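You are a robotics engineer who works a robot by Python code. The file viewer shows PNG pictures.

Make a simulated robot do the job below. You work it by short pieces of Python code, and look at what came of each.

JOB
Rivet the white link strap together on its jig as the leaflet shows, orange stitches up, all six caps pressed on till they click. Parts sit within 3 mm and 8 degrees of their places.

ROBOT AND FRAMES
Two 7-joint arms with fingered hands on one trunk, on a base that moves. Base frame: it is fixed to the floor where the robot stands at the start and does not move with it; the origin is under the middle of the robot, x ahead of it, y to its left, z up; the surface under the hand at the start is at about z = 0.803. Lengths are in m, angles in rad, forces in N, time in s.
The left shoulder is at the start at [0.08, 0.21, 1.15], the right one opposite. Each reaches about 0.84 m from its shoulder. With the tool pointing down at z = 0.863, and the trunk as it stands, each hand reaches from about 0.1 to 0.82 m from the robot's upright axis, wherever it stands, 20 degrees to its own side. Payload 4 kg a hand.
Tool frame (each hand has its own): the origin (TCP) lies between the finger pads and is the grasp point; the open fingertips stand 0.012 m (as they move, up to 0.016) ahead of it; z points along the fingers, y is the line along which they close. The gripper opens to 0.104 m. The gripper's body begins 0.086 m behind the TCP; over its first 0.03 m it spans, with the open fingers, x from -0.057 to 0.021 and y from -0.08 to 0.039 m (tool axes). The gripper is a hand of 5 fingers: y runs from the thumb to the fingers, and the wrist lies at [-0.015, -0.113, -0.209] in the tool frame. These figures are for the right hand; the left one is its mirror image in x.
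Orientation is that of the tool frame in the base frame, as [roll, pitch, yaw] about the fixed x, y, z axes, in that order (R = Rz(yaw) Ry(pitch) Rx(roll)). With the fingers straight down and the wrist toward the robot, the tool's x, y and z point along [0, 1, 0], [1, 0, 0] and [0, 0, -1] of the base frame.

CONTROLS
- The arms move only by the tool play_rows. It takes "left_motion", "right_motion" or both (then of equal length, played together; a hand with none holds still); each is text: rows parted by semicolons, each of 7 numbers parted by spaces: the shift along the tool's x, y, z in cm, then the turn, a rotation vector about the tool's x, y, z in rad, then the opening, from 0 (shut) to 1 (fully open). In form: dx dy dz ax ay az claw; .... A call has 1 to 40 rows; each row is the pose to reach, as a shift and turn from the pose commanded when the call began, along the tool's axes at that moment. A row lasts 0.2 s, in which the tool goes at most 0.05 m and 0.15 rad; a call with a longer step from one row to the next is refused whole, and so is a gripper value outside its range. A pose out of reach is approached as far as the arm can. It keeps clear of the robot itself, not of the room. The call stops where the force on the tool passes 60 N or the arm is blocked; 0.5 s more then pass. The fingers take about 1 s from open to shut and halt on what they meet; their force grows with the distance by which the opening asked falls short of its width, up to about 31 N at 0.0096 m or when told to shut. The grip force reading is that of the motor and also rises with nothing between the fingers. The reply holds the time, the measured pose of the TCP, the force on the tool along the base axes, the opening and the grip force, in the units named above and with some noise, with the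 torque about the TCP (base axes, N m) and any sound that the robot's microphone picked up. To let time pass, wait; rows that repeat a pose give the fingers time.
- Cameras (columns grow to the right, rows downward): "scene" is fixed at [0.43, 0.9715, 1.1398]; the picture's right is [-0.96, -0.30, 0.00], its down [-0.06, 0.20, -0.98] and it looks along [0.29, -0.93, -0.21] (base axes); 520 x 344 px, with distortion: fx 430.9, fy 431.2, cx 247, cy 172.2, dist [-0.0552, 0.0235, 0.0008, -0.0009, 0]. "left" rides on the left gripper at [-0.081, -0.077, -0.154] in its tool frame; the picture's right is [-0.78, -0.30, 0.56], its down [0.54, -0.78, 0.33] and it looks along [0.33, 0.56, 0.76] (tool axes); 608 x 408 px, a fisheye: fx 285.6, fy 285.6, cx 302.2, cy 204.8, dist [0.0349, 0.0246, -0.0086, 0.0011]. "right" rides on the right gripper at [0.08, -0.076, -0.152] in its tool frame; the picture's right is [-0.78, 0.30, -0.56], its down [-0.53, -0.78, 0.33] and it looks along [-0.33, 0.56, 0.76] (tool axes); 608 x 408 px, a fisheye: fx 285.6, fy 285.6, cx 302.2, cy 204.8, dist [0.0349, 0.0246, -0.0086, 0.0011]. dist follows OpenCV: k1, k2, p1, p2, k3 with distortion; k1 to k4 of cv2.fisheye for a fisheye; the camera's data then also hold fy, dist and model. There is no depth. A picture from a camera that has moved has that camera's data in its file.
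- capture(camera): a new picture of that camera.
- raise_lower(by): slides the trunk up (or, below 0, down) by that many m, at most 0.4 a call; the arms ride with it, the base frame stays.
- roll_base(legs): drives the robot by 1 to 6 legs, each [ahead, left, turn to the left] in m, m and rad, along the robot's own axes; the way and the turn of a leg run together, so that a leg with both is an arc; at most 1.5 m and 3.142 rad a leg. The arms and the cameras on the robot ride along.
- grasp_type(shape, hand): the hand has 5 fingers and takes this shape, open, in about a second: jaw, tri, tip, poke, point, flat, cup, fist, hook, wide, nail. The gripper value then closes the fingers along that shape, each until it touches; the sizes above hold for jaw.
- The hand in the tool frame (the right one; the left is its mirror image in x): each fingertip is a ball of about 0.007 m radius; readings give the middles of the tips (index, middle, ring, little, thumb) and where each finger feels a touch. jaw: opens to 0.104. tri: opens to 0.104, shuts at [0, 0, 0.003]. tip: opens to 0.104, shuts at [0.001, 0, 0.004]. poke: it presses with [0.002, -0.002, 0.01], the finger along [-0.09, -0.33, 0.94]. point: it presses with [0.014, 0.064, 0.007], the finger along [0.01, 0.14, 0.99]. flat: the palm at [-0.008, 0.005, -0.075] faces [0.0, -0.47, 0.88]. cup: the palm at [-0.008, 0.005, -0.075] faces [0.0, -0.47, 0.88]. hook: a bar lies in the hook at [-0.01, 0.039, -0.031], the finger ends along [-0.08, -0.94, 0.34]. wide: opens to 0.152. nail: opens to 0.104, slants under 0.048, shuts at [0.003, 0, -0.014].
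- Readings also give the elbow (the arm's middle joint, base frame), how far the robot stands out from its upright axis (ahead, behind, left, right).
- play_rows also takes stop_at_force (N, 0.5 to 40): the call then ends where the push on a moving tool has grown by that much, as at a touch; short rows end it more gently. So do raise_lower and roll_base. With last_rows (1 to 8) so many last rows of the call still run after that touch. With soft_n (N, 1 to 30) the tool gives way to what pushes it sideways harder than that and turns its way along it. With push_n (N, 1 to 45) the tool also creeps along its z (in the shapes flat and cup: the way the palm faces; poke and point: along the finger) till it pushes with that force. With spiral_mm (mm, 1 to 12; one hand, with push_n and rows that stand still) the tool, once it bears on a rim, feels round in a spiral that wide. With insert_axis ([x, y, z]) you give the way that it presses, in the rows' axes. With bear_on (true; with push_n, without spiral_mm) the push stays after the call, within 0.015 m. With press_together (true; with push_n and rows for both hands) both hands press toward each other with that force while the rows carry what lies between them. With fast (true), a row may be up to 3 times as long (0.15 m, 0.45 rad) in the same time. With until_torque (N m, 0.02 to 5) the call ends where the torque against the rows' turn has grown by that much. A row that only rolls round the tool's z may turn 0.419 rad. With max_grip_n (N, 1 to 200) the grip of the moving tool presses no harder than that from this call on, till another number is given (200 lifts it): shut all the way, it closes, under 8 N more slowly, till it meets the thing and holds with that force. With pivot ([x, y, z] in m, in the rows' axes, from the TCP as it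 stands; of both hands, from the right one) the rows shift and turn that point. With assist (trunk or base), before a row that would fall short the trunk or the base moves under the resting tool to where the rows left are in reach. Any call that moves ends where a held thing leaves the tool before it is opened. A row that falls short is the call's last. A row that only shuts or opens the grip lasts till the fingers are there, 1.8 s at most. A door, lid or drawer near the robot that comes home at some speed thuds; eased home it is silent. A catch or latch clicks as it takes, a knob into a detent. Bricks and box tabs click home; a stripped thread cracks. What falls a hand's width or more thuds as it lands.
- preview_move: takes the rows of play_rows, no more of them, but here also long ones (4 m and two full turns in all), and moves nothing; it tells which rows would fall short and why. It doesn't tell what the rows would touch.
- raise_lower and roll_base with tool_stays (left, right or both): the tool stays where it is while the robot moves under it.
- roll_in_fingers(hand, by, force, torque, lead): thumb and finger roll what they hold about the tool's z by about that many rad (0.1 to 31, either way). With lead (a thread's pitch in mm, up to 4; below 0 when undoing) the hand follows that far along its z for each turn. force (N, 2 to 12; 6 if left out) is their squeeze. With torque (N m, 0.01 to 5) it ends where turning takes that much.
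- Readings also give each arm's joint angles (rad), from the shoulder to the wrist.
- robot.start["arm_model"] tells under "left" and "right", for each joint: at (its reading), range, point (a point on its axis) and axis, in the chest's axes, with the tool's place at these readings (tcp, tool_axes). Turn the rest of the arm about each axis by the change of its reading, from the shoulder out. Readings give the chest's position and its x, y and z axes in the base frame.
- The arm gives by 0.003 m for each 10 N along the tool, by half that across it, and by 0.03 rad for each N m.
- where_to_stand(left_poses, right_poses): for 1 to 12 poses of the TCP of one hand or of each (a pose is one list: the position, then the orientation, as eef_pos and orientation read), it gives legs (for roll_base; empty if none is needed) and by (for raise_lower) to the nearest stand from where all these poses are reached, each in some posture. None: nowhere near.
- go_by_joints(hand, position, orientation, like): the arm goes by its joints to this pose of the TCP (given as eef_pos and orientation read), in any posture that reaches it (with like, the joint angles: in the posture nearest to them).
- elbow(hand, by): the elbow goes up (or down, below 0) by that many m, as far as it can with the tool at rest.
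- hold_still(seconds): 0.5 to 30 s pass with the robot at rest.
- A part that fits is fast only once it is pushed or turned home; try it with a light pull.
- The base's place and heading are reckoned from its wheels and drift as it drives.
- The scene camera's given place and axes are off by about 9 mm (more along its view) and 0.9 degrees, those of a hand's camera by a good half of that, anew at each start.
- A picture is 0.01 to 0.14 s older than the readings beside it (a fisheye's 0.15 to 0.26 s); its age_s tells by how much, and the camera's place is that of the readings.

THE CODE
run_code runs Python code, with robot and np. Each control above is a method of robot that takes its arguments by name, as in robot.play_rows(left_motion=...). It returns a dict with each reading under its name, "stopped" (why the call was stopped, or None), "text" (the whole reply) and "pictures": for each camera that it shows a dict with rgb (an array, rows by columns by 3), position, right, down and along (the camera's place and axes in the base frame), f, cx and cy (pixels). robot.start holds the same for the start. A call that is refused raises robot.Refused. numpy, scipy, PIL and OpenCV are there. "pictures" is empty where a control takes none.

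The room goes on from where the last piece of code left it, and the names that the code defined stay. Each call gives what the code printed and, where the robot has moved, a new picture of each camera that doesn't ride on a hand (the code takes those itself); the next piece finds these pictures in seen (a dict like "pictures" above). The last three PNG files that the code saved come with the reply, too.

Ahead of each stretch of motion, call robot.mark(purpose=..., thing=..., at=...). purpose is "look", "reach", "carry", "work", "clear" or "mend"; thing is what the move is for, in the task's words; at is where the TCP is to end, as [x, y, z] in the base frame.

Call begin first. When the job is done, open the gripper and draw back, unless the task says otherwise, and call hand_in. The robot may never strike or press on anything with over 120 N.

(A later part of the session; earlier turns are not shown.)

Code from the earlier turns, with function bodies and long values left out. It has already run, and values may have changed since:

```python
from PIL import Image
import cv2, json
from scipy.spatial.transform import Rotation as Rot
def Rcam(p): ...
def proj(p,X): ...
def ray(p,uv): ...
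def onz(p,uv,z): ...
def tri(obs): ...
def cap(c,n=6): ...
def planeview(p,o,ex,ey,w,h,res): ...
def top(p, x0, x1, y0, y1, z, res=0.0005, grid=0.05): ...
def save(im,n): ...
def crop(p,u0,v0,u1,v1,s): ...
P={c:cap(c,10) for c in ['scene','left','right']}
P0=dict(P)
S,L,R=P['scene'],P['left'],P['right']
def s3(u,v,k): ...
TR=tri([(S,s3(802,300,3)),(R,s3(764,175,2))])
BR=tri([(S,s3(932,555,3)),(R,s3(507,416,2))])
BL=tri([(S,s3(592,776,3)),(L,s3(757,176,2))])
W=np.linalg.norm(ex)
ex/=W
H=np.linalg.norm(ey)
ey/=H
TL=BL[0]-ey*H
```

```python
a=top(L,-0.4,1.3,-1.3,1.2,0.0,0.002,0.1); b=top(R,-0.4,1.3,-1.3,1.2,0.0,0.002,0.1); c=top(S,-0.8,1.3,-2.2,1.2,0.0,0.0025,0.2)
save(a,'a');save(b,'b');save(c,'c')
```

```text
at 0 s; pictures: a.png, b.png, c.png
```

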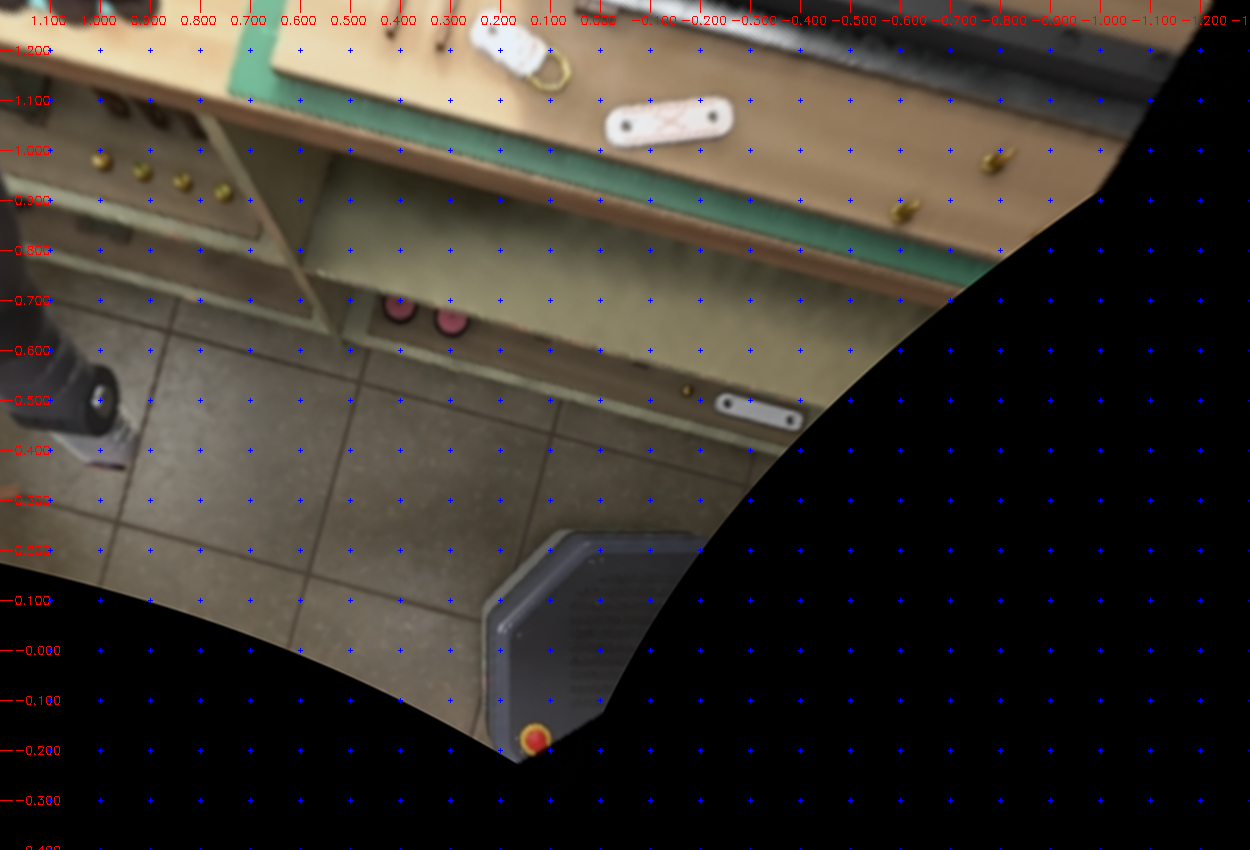

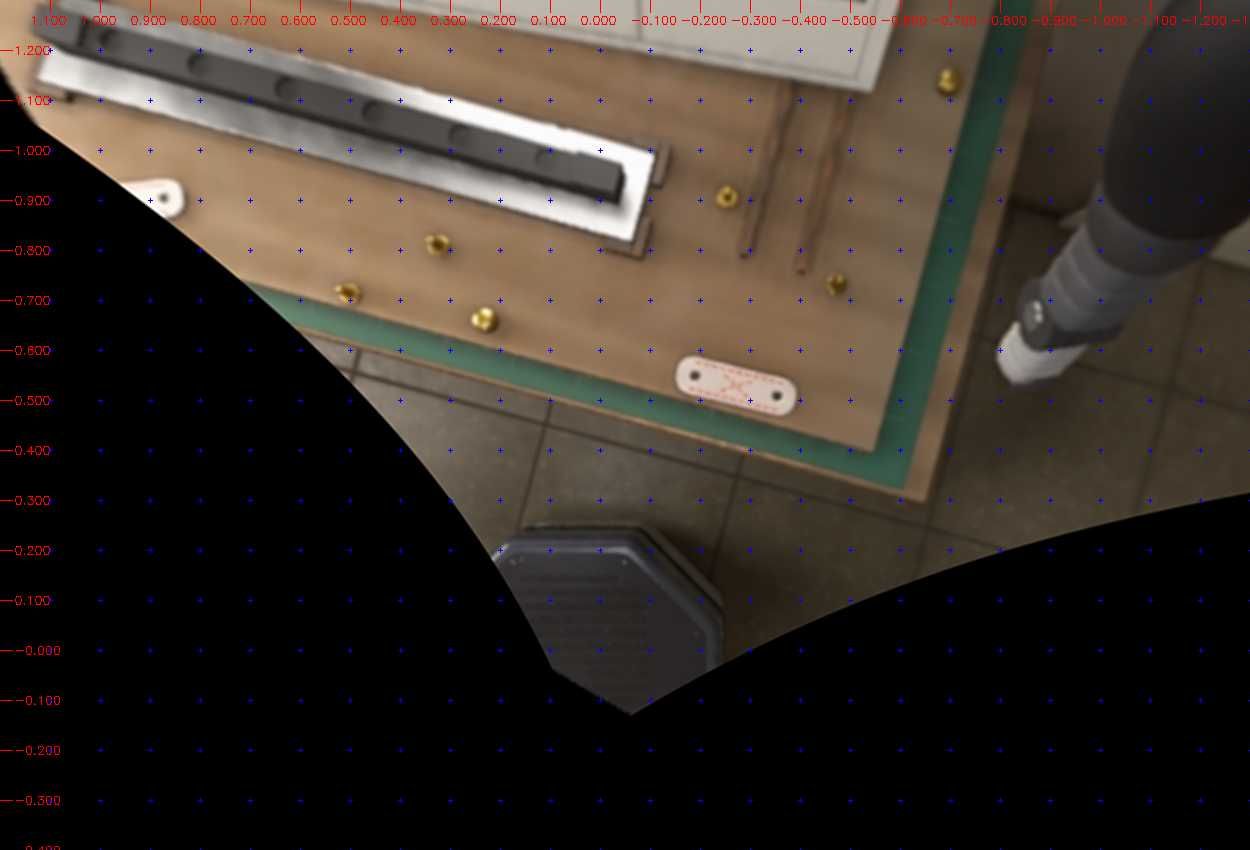

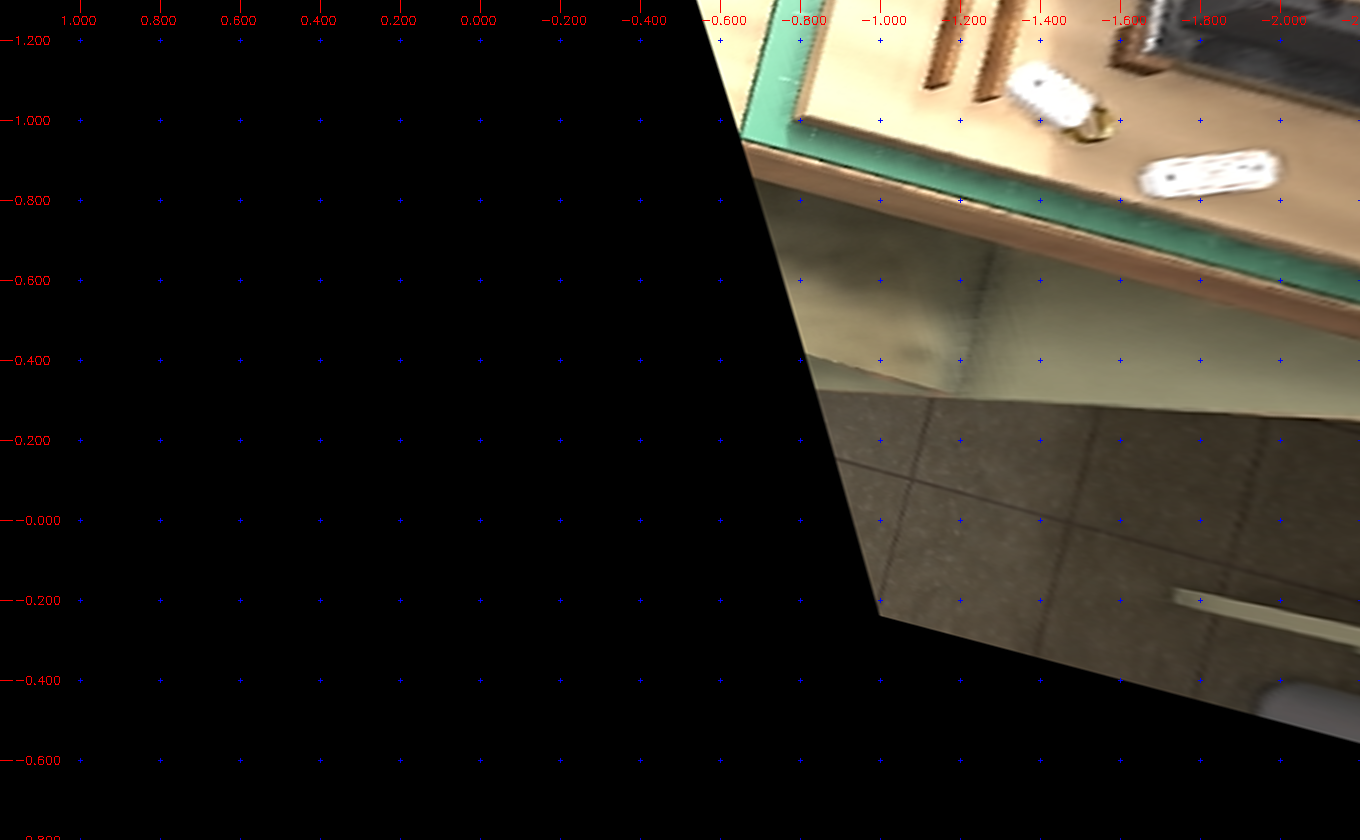

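```python
TH=np.radians(-13.8); nA=np.array([np.cos(TH),np.sin(TH),0]); nB=np.array([-np.sin(TH),np.cos(TH),0]); nZ=np.array([0,0,1.])
RT=np.stack([nA,nB,nZ],1)  # table->base
def toT(X): return np.asarray(X)@RT
def toB(X): return RT@np.asarray(X)
def lineaz(obs):
    A=np.zeros((2,2)); b=np.zeros(2)
    for p,uv in obs:
        v=toT(ray(p,uv))[[0,2]]; v/=np.linalg.norm(v); M=np.eye(2)-np.outer(v,v); A+=M; b+=M@toT(p['position'])[[0,2]]
    return np.linalg.solve(A,b)
save(crop(S,0,90,180,260,7),'a'); save(crop(L,100,0,360,160,6),'b'); save(crop(R,240,0,608,408,3),'c')
```

```text
at 0 s; pictures: a.png, b.png, c.png
```

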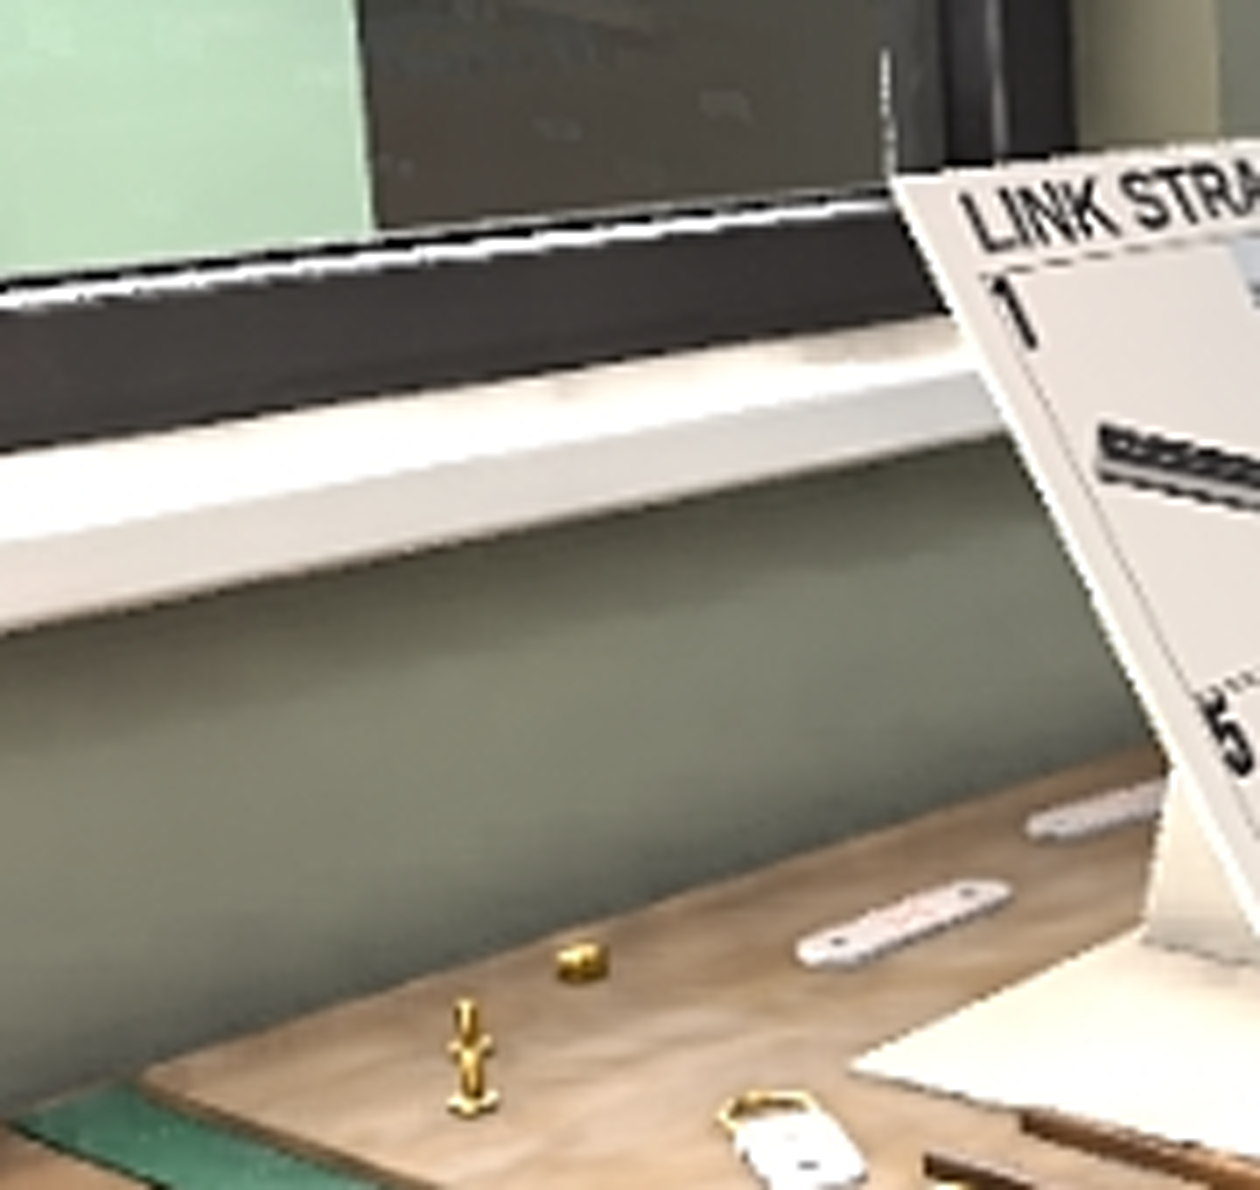

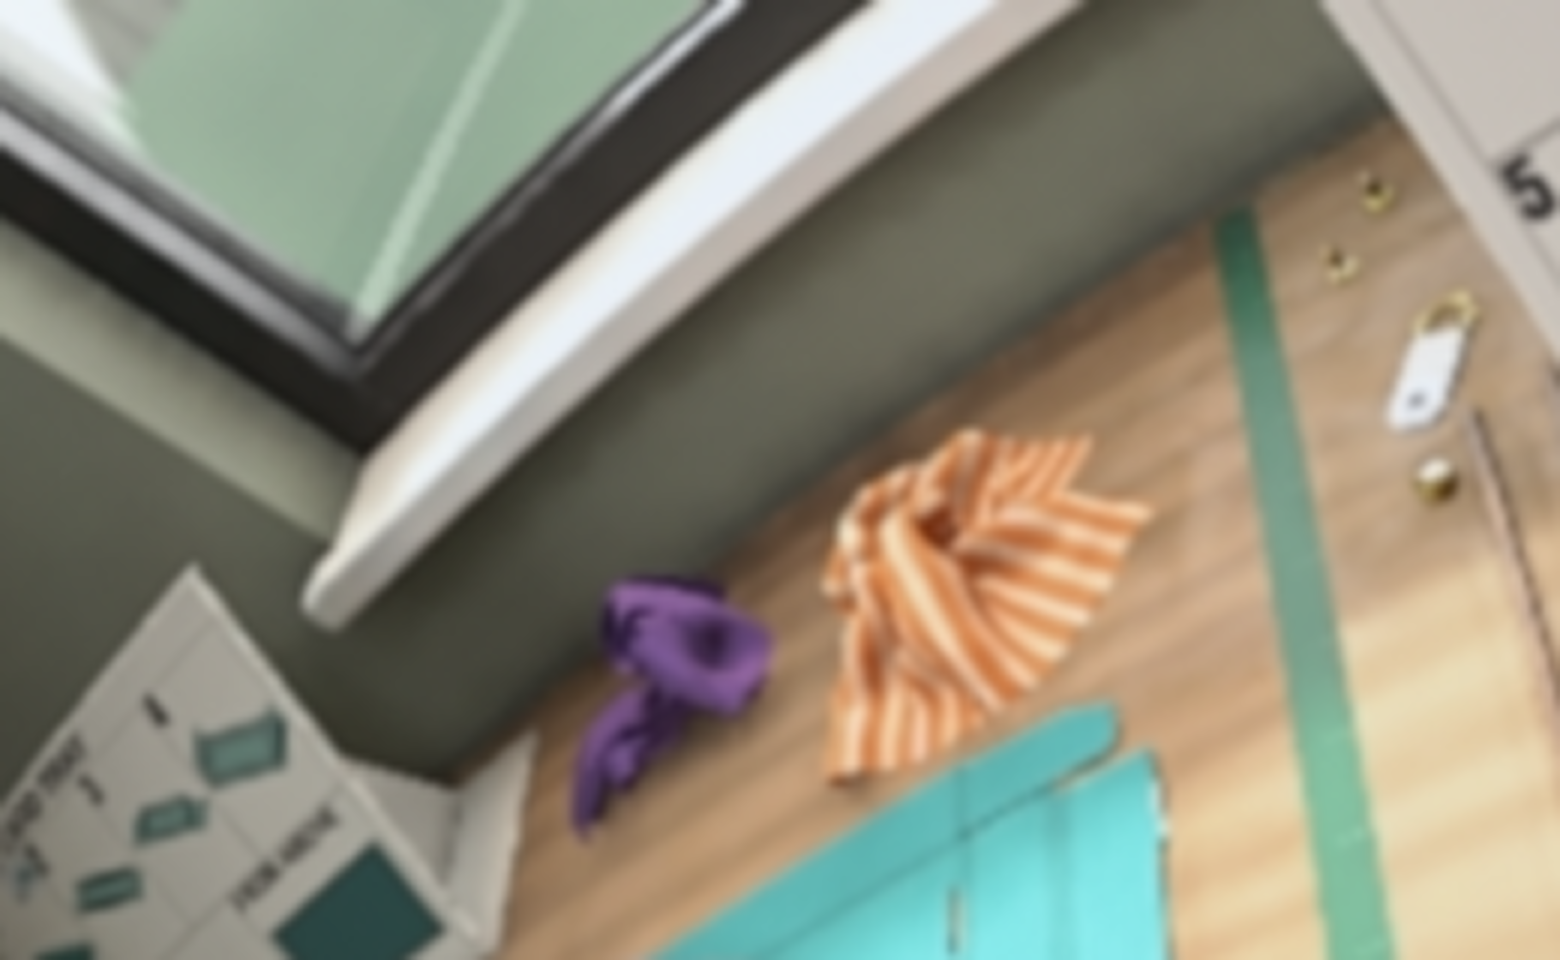

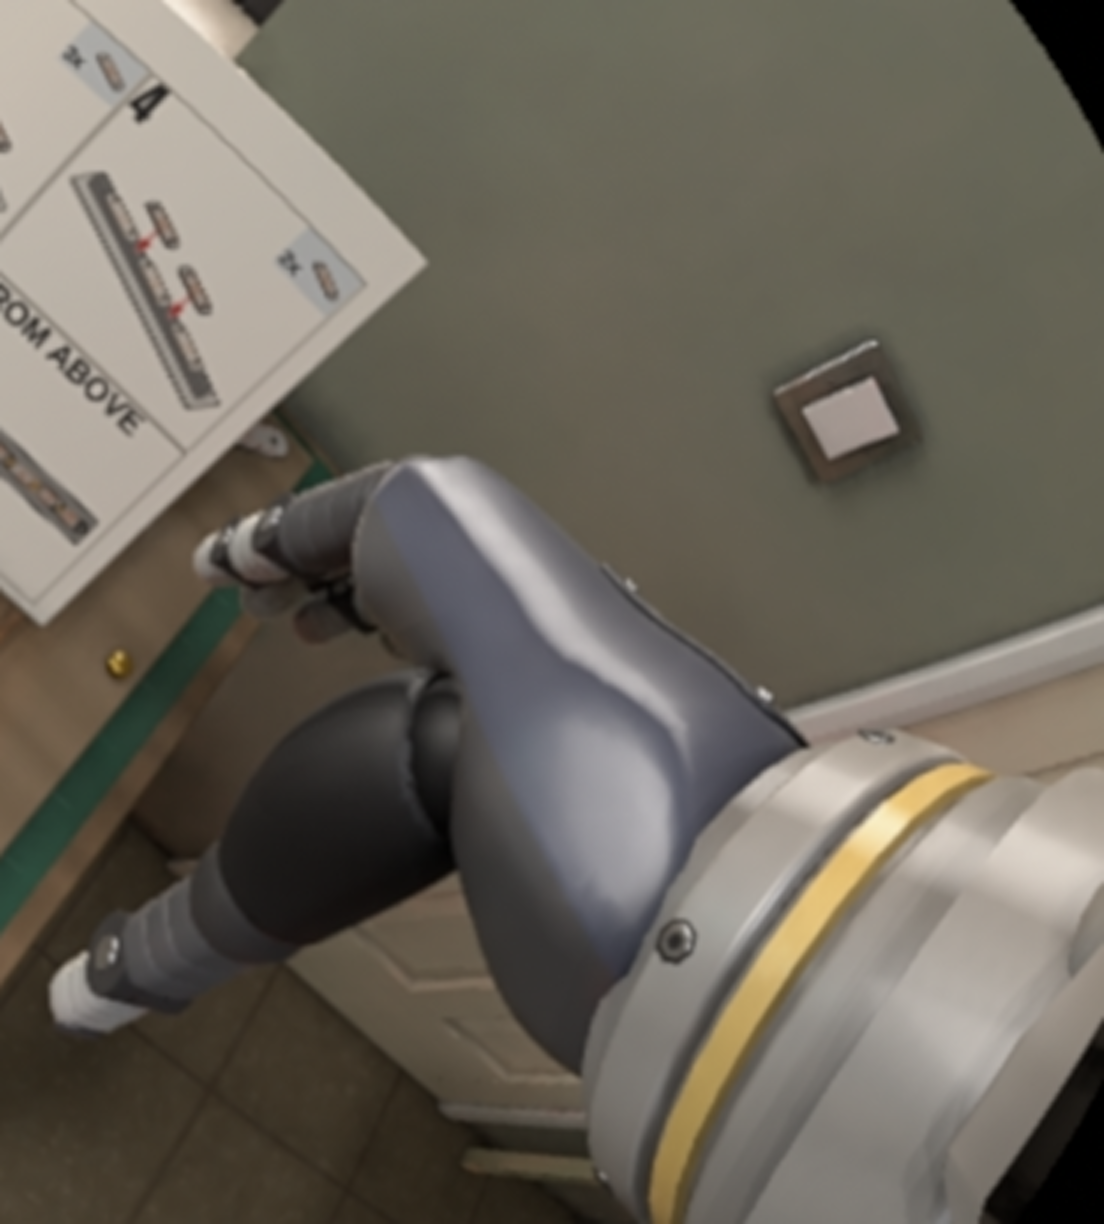

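```python
def cu(u0,v0,s,u,v): return (u0+(u+.5)/s-.5, v0+(v+.5)/s-.5)
print('sill top front',lineaz([(S,cu(0,90,7,0,543)),(S,cu(0,90,7,970,368)),(L,cu(100,0,6,1000,0)),(L,cu(100,0,6,500,420))]))
print('sill bottom front',lineaz([(S,cu(0,90,7,0,635)),(S,cu(0,90,7,1000,432)),(L,cu(100,0,6,1085,0)),(L,cu(100,0,6,340,628))]))
print('back edge',lineaz([(S,cu(0,90,7,140,1070)),(S,cu(0,90,7,1150,745)),(L,cu(100,0,6,1260,190))]))
print('sill right end', toT(onz(R,cu(240,0,3,240,60),1.0)))
parts0={}
for n,su,lu in [('postA',(470,1103),(1340,268)),('postB',(470,1050),(1376,195)),('tabhole',(808,1165),(1416,400))]:
    X,e=tri([(S,cu(0,90,7,*su)),(L,cu(100,0,6,*lu))]); print(n,X.round(4),toT(X).round(4),e)
for n,su in [('cap',(583,968)),('l1h1',(838,942)),('l1h2',(965,892)),('l2h1',(1055,824)),('plate',(852,1068)),('strut',(1145,930))]:
    print(n,toT(onz(S,cu(0,90,7,*su),0.813)).round(4))
AM=robot.start['arm_model']
def fk(hand,q,full=False):
    m=AM[hand]; Rm=np.eye(3); t=np.zeros(3); pts=[];axs=[]
    for i in range(7):
        pt=np.array(m['point'][i]); ax=np.array(m['axis'][i]); ax=ax/np.linalg.norm(ax)
        pts.append(Rm@pt+t); axs.append(Rm@ax)
        Ri=Rot.from_rotvec(ax*(q[i]-m['at'][i])).as_matrix()
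        t=t+Rm@(pt-Ri@pt); Rm=Rm@Ri
    p=Rm@np.array(m['tcp'])+t; Rt=Rm@np.array(m['tool_axes']).T
    return (p,Rt,np.array(pts),np.array(axs)) if full else (p,Rt)
for h in ['left','right']:
    p,Rt,pts,axs=fk(h,AM[h]['at'],True); print(p,pts[3],pts[5],np.linalg.norm(pts[3]-pts[1]),np.linalg.norm(pts[5]-pts[3]), Rt.T@(pts[5]-p))
    q=np.array(AM[h]['at']); 
    for e in [0.035,0.2,0.4,0.6]:
        q[3]=e; p,Rt,pts,axs=fk(h,q,True); print(e,np.linalg.norm(pts[5]-pts[1]))
```

```text
sill top front [0.96771703 0.98929995]
sill bottom front [0.98319792 0.96127211]
back edge [1.0211799  0.81242811]
sill right end [1.02253285 0.00657937 1.        ]
postA [1.0163 0.3055 0.8132] [0.9141 0.5391 0.8132] [array([0.2, 0.4]), array([-0.2, -0.3])]
postB [1.0471 0.2692 0.8137] [0.9526 0.5112 0.8137] [array([-0.1, -0.1]), array([0. , 0.1])]
tabhole [0.8928 0.3199 0.8159] [0.7908 0.5236 0.8159] [array([0.4, 0.5]), array([-0.3, -0.4])]
cap [0.9862 0.443  0.813 ]
l1h1 [0.9349 0.3807 0.813 ]
l1h2 [0.9379 0.319  0.813 ]
l2h1 [0.9693 0.2407 0.813 ]
plate [0.8435 0.4598 0.813 ]
strut [0.8556 0.3175 0.813 ]
[ 0.374   0.4291 -0.0649] [ 0.061   0.5004 -0.0741] [0.2601 0.4441 0.1441] 0.3006363916760577 0.30070207847635505 [ 0.01492768 -0.1134222  -0.20926558]
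0.035 0.5992125788648716
0.2 0.5930113903799864
0.4 0.5800927305076383
0.6 0.5613779759055665
[ 0.4715 -0.3233 -0.0549] [ 0.2436 -0.4376 -0.106 ] [ 0.3574 -0.3384  0.154 ] 0.30064583815512896 0.3006510934621725 [-0.01500889 -0.11351055 -0.20922854]
0.035 0.5991690088515724
0.2 0.592966136007358
0.4 0.5800458480612233
0.6 0.5613299337425683
at 0 s; pictures: none, as the robot has not moved
```

```python
rs=[robot.capture(camera='right') for i in range(12)]
print(np.std([r['right_eef_pos'] for r in rs],0),np.std([r['right_orientation'] for r in rs],0),np.std([r['pictures']['right']['position'] for r in rs],0),np.std([r['pictures']['right']['along'] for r in rs],0))
print(np.mean([r['right_eef_pos'] for r in rs],0),np.mean([r['right_orientation'] for r in rs],0))
print(np.std([r['pictures']['right']['rgb'] for r in rs],0).mean())
print(rs[0]['text'])
print([r['time_s'] for r in rs])
for h in ['left','right']:
    r=robot.capture(camera=h); p=r['pictures'][h]
    Rt=Rot.from_euler('xyz',r[h+'_orientation']).as_matrix()
    print(Rt.T@(p['position']-np.array(r[h+'_eef_pos'])), Rcam(p)@Rt)
print([m for m in dir(robot) if not m.startswith('_')])
```

```text
Traceback (most recent call last):
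  File "code8", line 3, in <module>
    print(np.std([r['right_eef_pos'] for r in rs],0),np.std([r['right_orientation'] for r in rs],0),np.std([r['pictures']['right']['position'] for r in rs],0),np.std([r['pictures']['right']['along'] for r in rs],0))
                  ~^^^^^^^^^^^^^^^^^
KeyError: 'right_eef_pos'
at 0 s; pictures: none, as the robot has not moved
```

```python
print(rs[0].keys(), rs[0]['text'])
print(np.std([r['pictures']['right']['position'] for r in rs],0),np.std([r['pictures']['right']['along'] for r in rs],0))
print(np.std([r['pictures']['right']['rgb'] for r in rs],0).mean())
for h in ['left','right']:
    r=robot.start; p=P[h]
    Rt=Rot.from_euler('xyz',r[h+'_orientation']).as_matrix()
    print(Rt.T@(p['position']-np.array(r[h+'_eef_pos'])), Rcam(p)@Rt)
print([m for m in dir(robot) if not m.startswith('_')])
r=robot.preview_move(right_motion='0 0 1 0 0 0 1'); print(r)
```

```text
dict_keys(['stopped', 'text', 'taken', 'pictures']) taken
[1.11022302e-16 0.00000000e+00 2.22044605e-16] [0.00000000e+00 5.55111512e-17 1.11022302e-16]
3.8056590370503476
[-0.08218167 -0.07777139 -0.15257183] [[-0.77508736 -0.2982799   0.55705224]
 [ 0.53664307 -0.77602375  0.33142349]
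 [ 0.33333875  0.55588561  0.76143773]]
[ 0.07949024 -0.07350461 -0.15136269] [[-0.77601888  0.29733216 -0.55619851]
 [-0.53608677 -0.7757436   0.33307217]
 [-0.33239561  0.55667891  0.76144715]]
['Refused', 'start']
{'stopped': None, 'text': 'every row is in reach\nright fingertips at the last pose, as now bent (base frame): [[0.533, -0.317, 1.081], [0.534, -0.334, 1.08], [0.534, -0.351, 1.084], [0.532, -0.366, 1.103], [0.416, -0.323, 1.082]]', 'every row is in reach': '', 'right fingertips at the last pose, as now bent (base frame)': [[0.533, -0.317, 1.081], [0.534, -0.334, 1.08], [0.534, -0.351, 1.084], [0.532, -0.366, 1.103], [0.416, -0.323, 1.082]], 'pictures': {}}
at 0 s; pictures: scene
```

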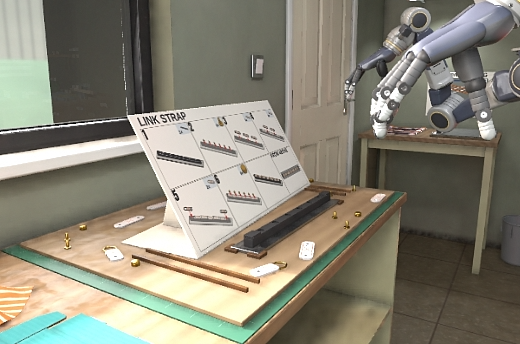

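```python
ST=dict(robot.start); LOG=[]
def upd(r,show=True,h=None):
    global ST
    ST.update({k:v for k,v in r.items() if k!='pictures'}); LOG.append({k:v for k,v in r.items() if k!='pictures'})
    if show: print(r['text'])
    return r
robot.mark(purpose='reach',thing='first post',at=[0.505,0.018,0.83])
r=upd(robot.grasp_type(shape='tip',hand='right'))
p=cap('right'); print(p['position']); save(crop(p,0,0,608,408,2),'a')
```

```text
time_s: 0.9
left_eef_pos: [0.379, 0.4304, 1.0837]
left_orientation: [-3.139, 0.001, 1.573]
left_wrist_force: [0.4, 0.4, -0.1]
left_wrist_torque: [0.01, 0.0, 0.0]
left_finger_gap: 0.1037
left_gripper_force: 0.0
left_shape: jaw
left_fingertips: [[-0.007, 0.0574, 0.0034], [0.0109, 0.0594, 0.0035], [0.0278, 0.0602, 0.0004], [0.0435, 0.0573, -0.0191], [-0.0005, -0.0597, 0.0024]]
left_joint angles: [1.58, 1.37, -0.778, 1.845, 1.457, -1.744, 0.126]
left_elbow: [0.0633, 0.5003, 1.0736]
right_eef_pos: [0.4752, -0.3219, 1.094]
right_orientation: [-3.14, 0.001, 1.57]
right_wrist_force: [-0.6, 1.1, 0.3]
right_wrist_torque: [0.01, -0.02, 0.0]
right_finger_gap: 0.1035
right_gripper_force: 0.0
right_shape: tip
right_fingertips: [[0.0004, 0.0576, 0.0032], [-0.0089, -0.0029, -0.0431], [-0.0253, -0.0075, -0.05], [-0.0367, -0.0091, -0.0562], [0.0, -0.0597, 0.0023]]
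right_joint angles: [0.902, 1.265, -0.553, 1.791, 0.963, -2.012, 0.319]
right_elbow: [0.2476, -0.4369, 1.0431]
trunk travel left (down, up): [-0.525, 0.315]
robot x, y, heading: [0.0009, -0.0001, 0.004]
stands out: [0.543, 0.27, 0.558, 0.51]
chest position: [0.0017, 0.0003, 1.1501]
chest axes: [[1.0, 0.0, -0.0019], [0.0, 1.0, -0.0003], [0.0019, 0.0003, 1.0]]
[ 0.4022 -0.242   1.2455]
at 1 s; pictures: scene, a.png
```

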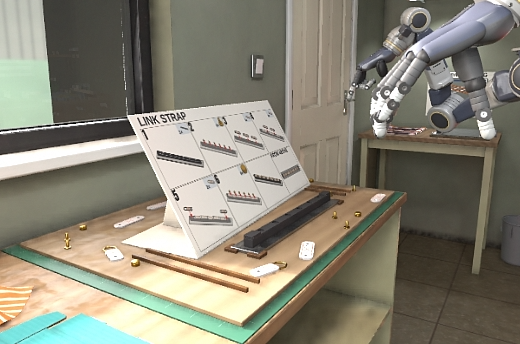

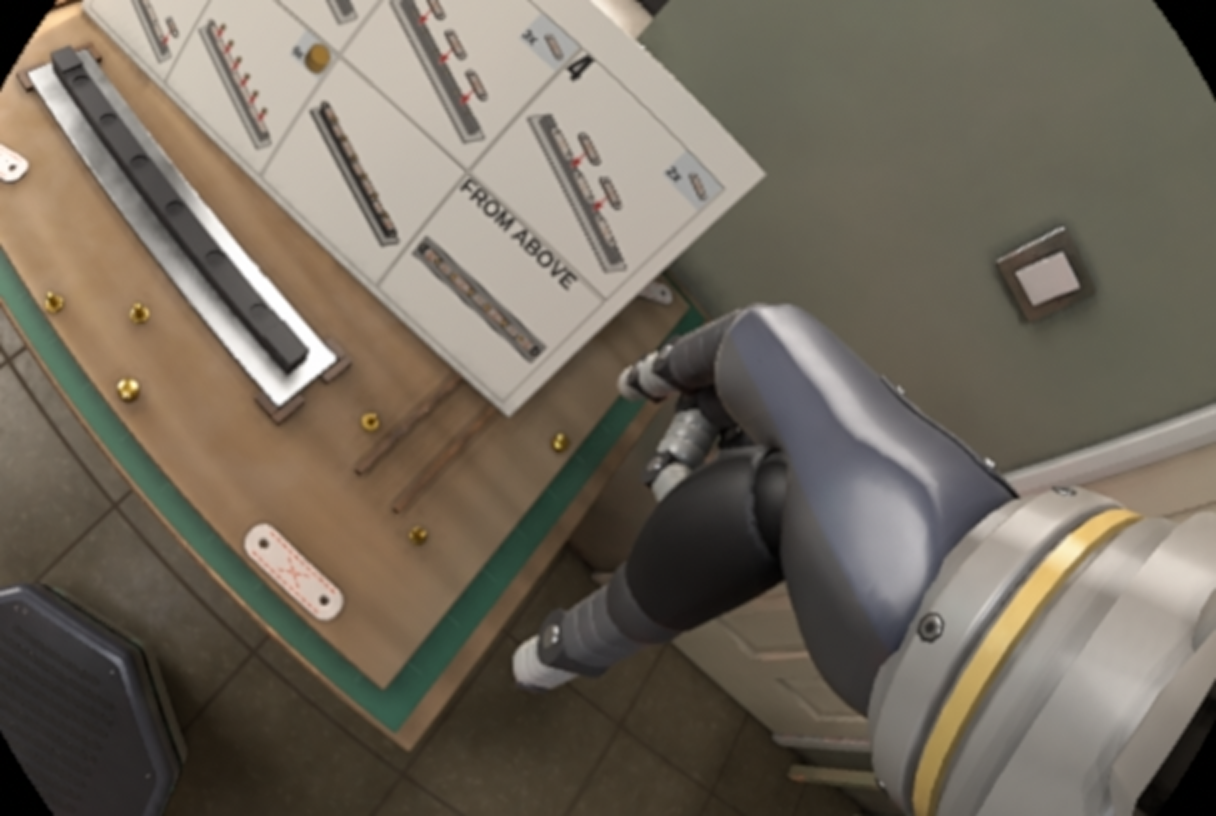

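```python
from scipy.spatial.transform import Slerp
def pose(h,s=None):
    s=s or ST
    return np.array(s[h+'_eef_pos']),Rot.from_euler('xyz',s[h+'_orientation']).as_matrix()
def Rdown(psi_deg,lx=0,ly=0):
    # tool y along heading psi (table frame); lx, ly: extra turns about the tool's x and y (deg)
    a=TH+np.radians(psi_deg); y=np.array([np.cos(a),np.sin(a),0]); z=np.array([0,0,-1.]); x=np.cross(y,z)
    return np.stack([x,y,z],1)@Rot.from_euler('y',ly,degrees=True).as_matrix()@Rot.from_euler('x',lx,degrees=True).as_matrix()
OPEN={'left':1.0,'right':1.0}
def rowtext(h,poses,base=None):
    p0,R0=base or pose(h); out=[]
    for p,Rm,g in poses:
        d=R0.T@(p-p0)*100; w=Rot.from_matrix(R0.T@Rm).as_rotvec()
        out.append('%.3f %.3f %.3f %.4f %.4f %.4f %.4f'%(*d,*w,g))
    return '; '.join(out)
def mkpath(start,wps,g0,v=0.04,w=0.11,rad=0.04,n=None,nmin=2):
    # wps: list of (p,R or None,g or None); corners rounded; smooth speed
    p0,R0=start; Ps=[p0];Rs=[R0];Gs=[g0]
    for p,Rm,g in wps:
        Ps.append(np.array(p,float)); Rs.append(Rs[-1] if Rm is None else Rm); Gs.append(Gs[-1] if g is None else g)
    seg=[max(np.linalg.norm(Ps[i+1]-Ps[i]),Rot.from_matrix(Rs[i].T@Rs[i+1]).magnitude()*v/w,1e-5) for i in range(len(wps))]
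    s=np.r_[0,np.cumsum(seg)]; Ltot=s[-1]; sl=Slerp(s,Rot.from_matrix(np.array(Rs))); Ps=np.array(Ps)
    def lin(t): return np.array([np.interp(t,s,Ps[:,k]) for k in range(3)])
    def pos(t):
        for i in range(1,len(s)-1):
            r=min(rad,seg[i-1]*(0.5 if i>1 else 0.6),seg[i]*(0.5 if i<len(s)-2 else 0.6))
            if abs(t-s[i])<r:
                u=(t-s[i]+r)/(2*r); return (1-u)**2*lin(s[i]-r)+2*u*(1-u)*Ps[i]+u*u*lin(s[i]+r)
        return lin(t)
    if n is None: n=max(nmin,int(np.ceil(Ltot/v+2.5)) if Ltot>v else int(np.ceil(2.5*np.sqrt(Ltot/v))))
    k=np.arange(n)+.5; ramp=min(2.5,n/2); sp=np.minimum(1,np.minimum(k,n-k)/ramp); t=np.cumsum(sp)/sp.sum()*Ltot; t[-1]=Ltot
    return [(pos(x),sl(min(x,Ltot)).as_matrix(),float(np.interp(x,s,Gs))) for x in t]
def brief(h):
    p,Rm=pose(h); 
    print(h,'T',toT(p).round(4),'F',ST[h+'_wrist_force'],'gap',ST[h+'_finger_gap'],'grip',ST[h+'_gripper_force'],'q',ST[h+'_joint angles'],'t',ST['time_s'],'chest z',ST['chest position'][2])
def extra(r):
    for ln in r['text'].split('\n'):
        k=ln.split(':')[0]
        if k not in robot.start or k in('stopped',): print('  >',ln)
    if r['stopped']: print('STOPPED',r['stopped'])
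def play(h,poses,**kw):
    r=robot.play_rows(**{h+'_motion':rowtext(h,poses)},**kw); upd(r,False); OPEN[h]=poses[-1][2]; extra(r); brief(h); return r
def prev(h,poses):
    r=robot.preview_move(**{h+'_motion':rowtext(h,poses)}); return r['text']
def go(h,wps,v=0.04,w=0.11,rad=0.04,n=None,hold=0,check=True,**kw):
    ps=mkpath(pose(h),wps,OPEN[h],v,w,rad,n); ps+= [ps[-1]]*hold
    if check:
        t=prev(h,ps)
        if 'every row is in reach' not in t: print(t); raise RuntimeError('not in reach')
    return play(h,ps,**kw)
VIEWS={}
def view(name,h,n=8):
    p=cap(h,n); p['tool']=pose(h) if h!='scene' else None; p['hand']=h; p['tips']=np.array(ST[h+'_fingertips']) if h!='scene' else None; p['odo']=list(ST['robot x, y, heading']); VIEWS[name]=p; return p
for h in ['left','right']:
    p=P0[h]; p['tool']=pose(h,robot.start); p['hand']=h; p['tips']=np.array(robot.start[h+'_fingertips']); VIEWS[h[0]+'0']=p
VIEWS['s0']=P0['scene']
v=view('r0b','right')
robot.mark(purpose='reach',thing='first post',at=[0.505,0.018,0.83])
go('right',[([0.495,-0.13,0.975],Rdown(0),0.5)])
v=view('r1','right'); save(crop(v,0,0,608,408,2),'a')
```

```text
> right joints allow a turn about the tool's z of: [2.094, -3.84]
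right T [ 0.5111 -0.0082  0.9732] F [-0.6, 0.3, 0.0] gap 0.0465 grip 0.1 q [0.602, 1.325, -1.264, 1.911, 0.763, -1.806, 1.281] t 3.4 chest z 1.1527
at 3 s; pictures: scene, a.png
```

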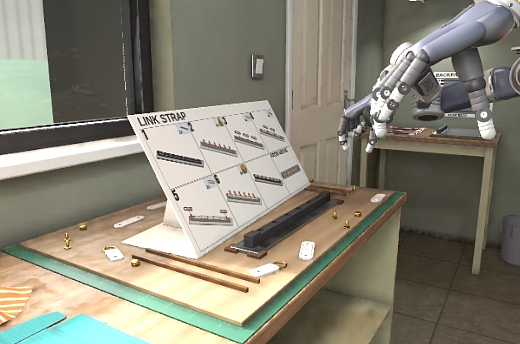

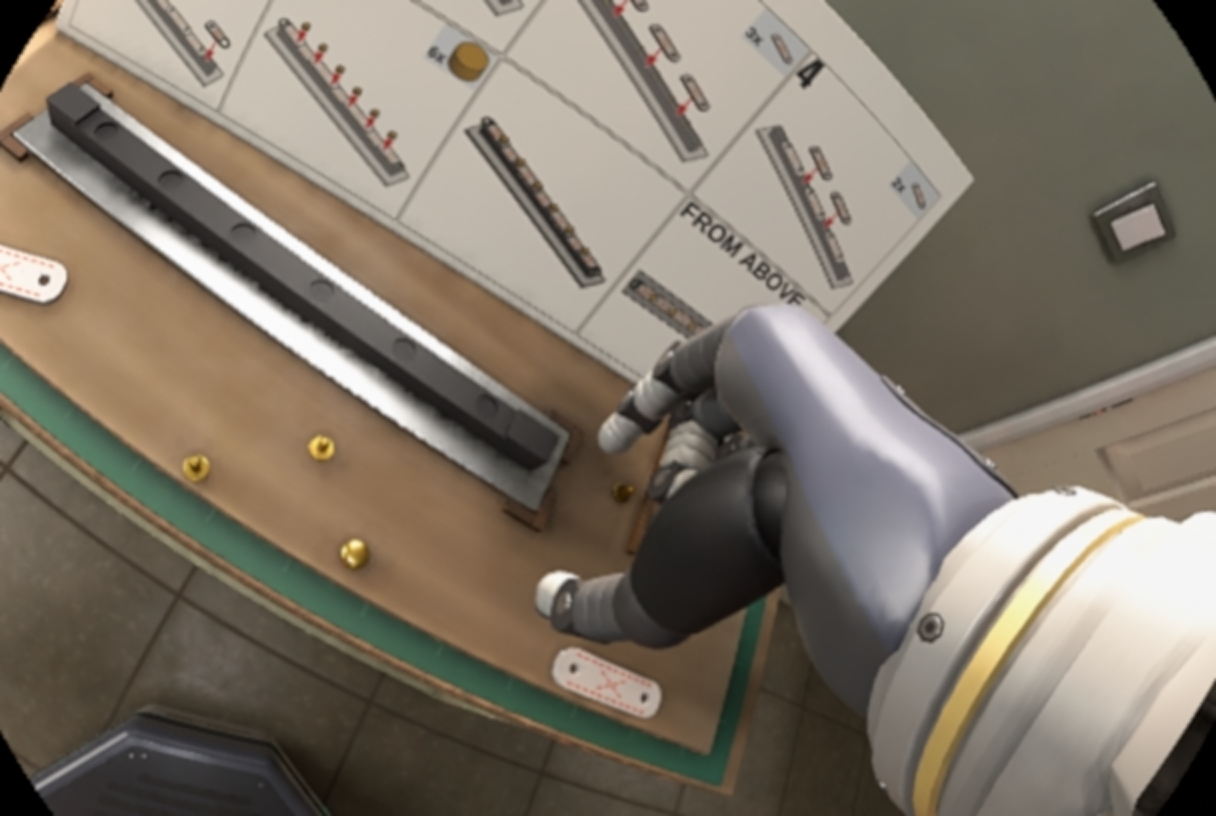

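```python
print(ST['right_fingertips'], ST['right_eef_pos'], ST['right_orientation'])
v=VIEWS['r1']
for uv in [(197,467),(321,447),(354,553),(622,493)]:
    X=onz(v,s3(*uv,2),0.816); print(X.round(4),toT(X).round(4))
go('right',[([0.502,0.012,0.878],Rdown(0),0.3)])
v=view('r2','right'); save(crop(v,0,0,608,408,2),'a'); save(crop(v,220,180,380,340,7),'b')
print(ST['right_fingertips'], ST['right_eef_pos'], ST['right_orientation'])
```

```text
[[0.0, 0.0283, 0.004], [-0.0091, -0.0041, -0.0488], [-0.0255, -0.007, -0.0559], [-0.0358, -0.009, -0.0638], [0.0009, -0.0317, 0.003]] [0.4944, -0.1299, 0.9732] [-3.141, -0.004, 1.331]
[0.5065 0.0146 0.816 ] [0.4884 0.135  0.816 ]
[ 0.5389 -0.0448  0.816 ] [0.5341 0.085  0.816 ]
[ 0.4885 -0.0774  0.816 ] [0.4929 0.0414 0.816 ]
[ 0.5713 -0.2416  0.816 ] [ 0.6124 -0.0984  0.816 ]
  > right joints allow a turn about the tool's z of: [1.92, -3.316]
right T [0.4855 0.1304 0.8809] F [-0.3, 0.5, -0.5] gap 0.0323 grip 0.1 q [0.154, 1.225, -1.443, 1.6, 0.574, -1.717, 1.55] t 5.8 chest z 1.1498
[[-0.0002, 0.0225, 0.0046], [-0.0091, -0.0041, -0.0488], [-0.0253, -0.0066, -0.0553], [-0.0359, -0.008, -0.0621], [-0.0004, -0.0233, 0.0027]] [0.5026, 0.0108, 0.8809] [-3.14, 0.003, 1.331]
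at 6 s; pictures: scene, a.png, b.png
```

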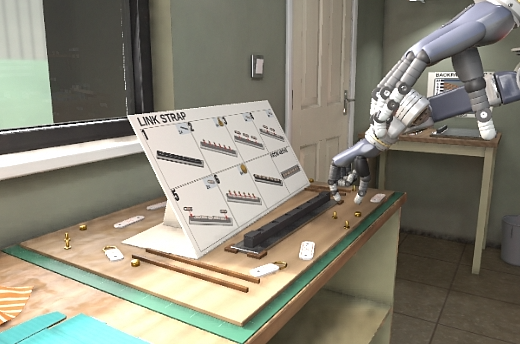

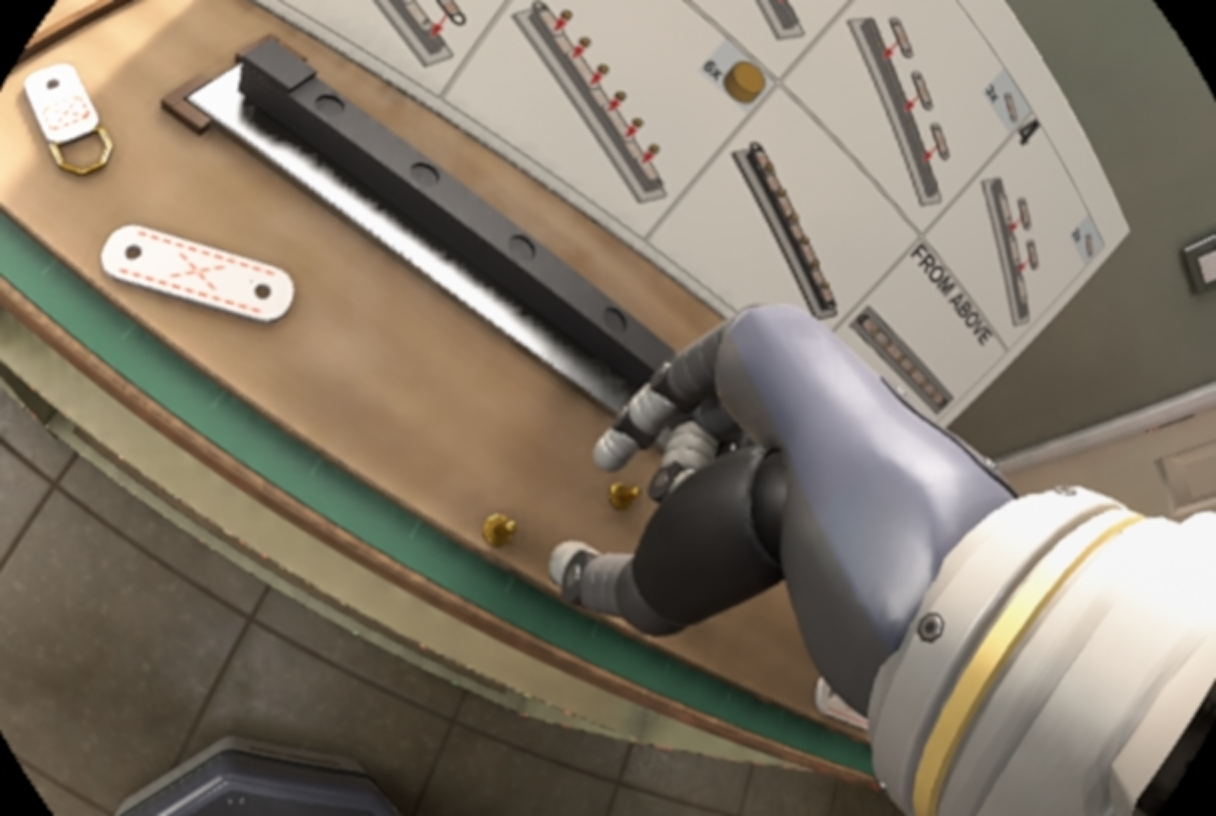

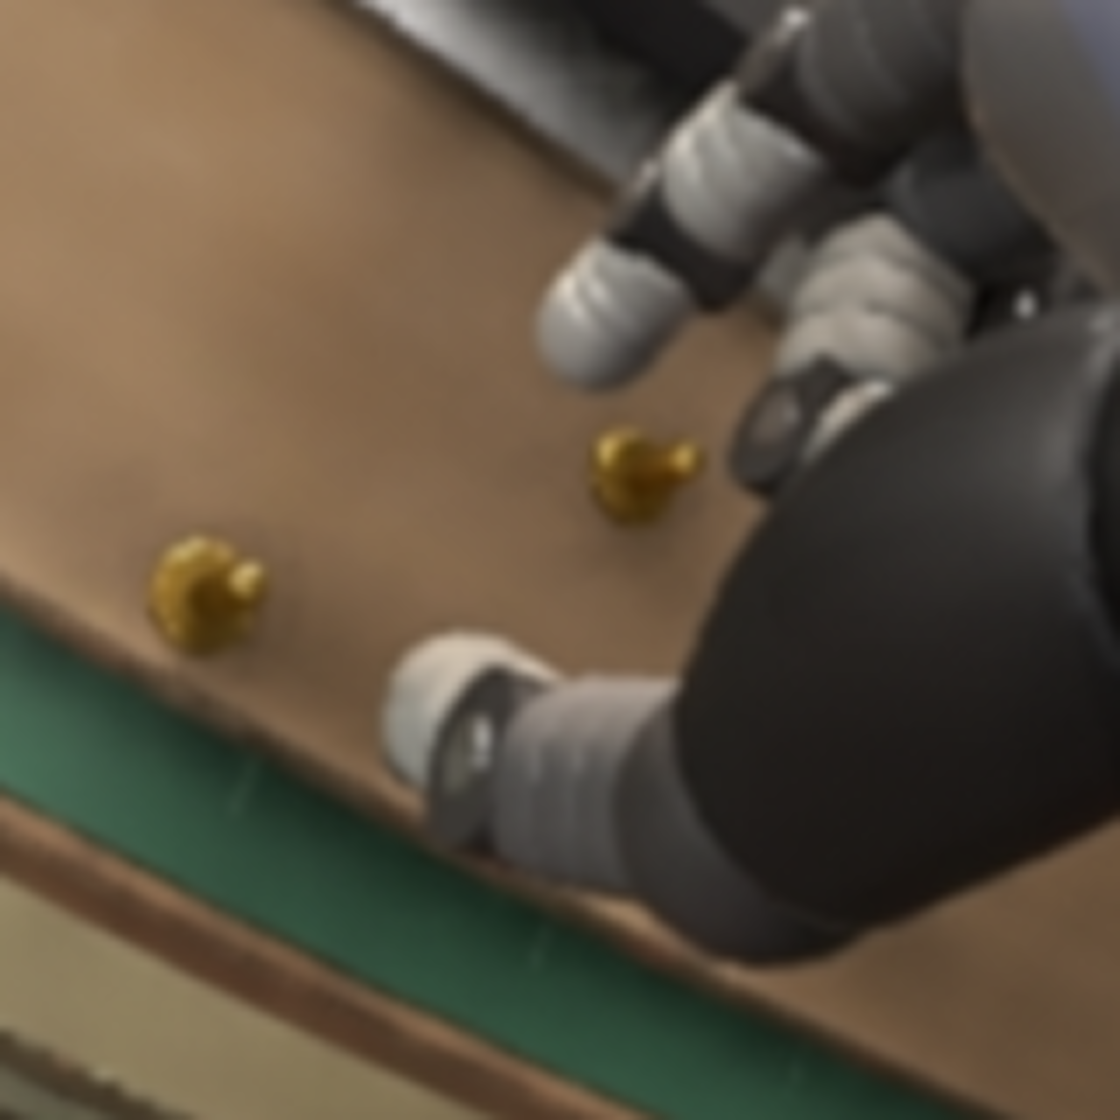

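```python
for k in ['r0','r0b','r1','r2']:
    v=VIEWS[k]; p,Rt=v['tool']; print(k,(Rt.T@(v['position']-p)).round(4), Rot.from_matrix(Rcam(v)@Rt).as_rotvec().round(4))
def topT(p,a0,a1,b0,b1,z,res=0.0002,grid=0.01,lab=2):
    im=planeview(p,toB([a1,b1,z]),-nB,-nA,b1-b0,a1-a0,res).copy()
    if grid:
        for i,x in enumerate(np.arange(np.ceil(a0/grid-1e-9)*grid,a1,grid)):
            r=int(round((a1-x)/res)); cv2.line(im,(0,r),(8,r),(255,0,0),1)
            if round(x/grid)%lab==0: cv2.putText(im,'%.3f'%x,(10,r+4),0,0.4,(255,0,0),1)
            for y in np.arange(np.ceil(b0/grid-1e-9)*grid,b1,grid):
                c=int(round((b1-y)/res)); cv2.drawMarker(im,(c,r),(0,90,255),0,3,1)
        for y in np.arange(np.ceil(b0/grid-1e-9)*grid,b1,grid):
            c=int(round((b1-y)/res)); cv2.line(im,(c,0),(c,8),(255,0,0),1)
            if round(y/grid)%lab==0: cv2.putText(im,'%.3f'%y,(c-20,20),0,0.4,(255,0,0),1)
    return im
ims=[topT(VIEWS[k],0.575,0.655,-0.05,0.39,0.836,0.0003) for k in ['r0','r1','r2','l0']]
save(np.vstack(ims),'a')
ims=[topT(VIEWS[k],0.465,0.555,-0.05,0.39,0.815,0.0003) for k in ['r0','r1','r2','l0']]
save(np.vstack(ims),'b')
```

```text
r0 [ 0.0795 -0.0735 -0.1514] [ 0.6719 -0.6728 -2.5052]
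r0b [ 0.0797 -0.0733 -0.1515] [ 0.6721 -0.6713 -2.5056]
r1 [ 0.0803 -0.0753 -0.1529] [ 0.6771 -0.6718 -2.506 ]
r2 [ 0.0812 -0.0761 -0.1524] [ 0.6738 -0.6716 -2.5092]
at 6 s; pictures: a.png, b.png
```

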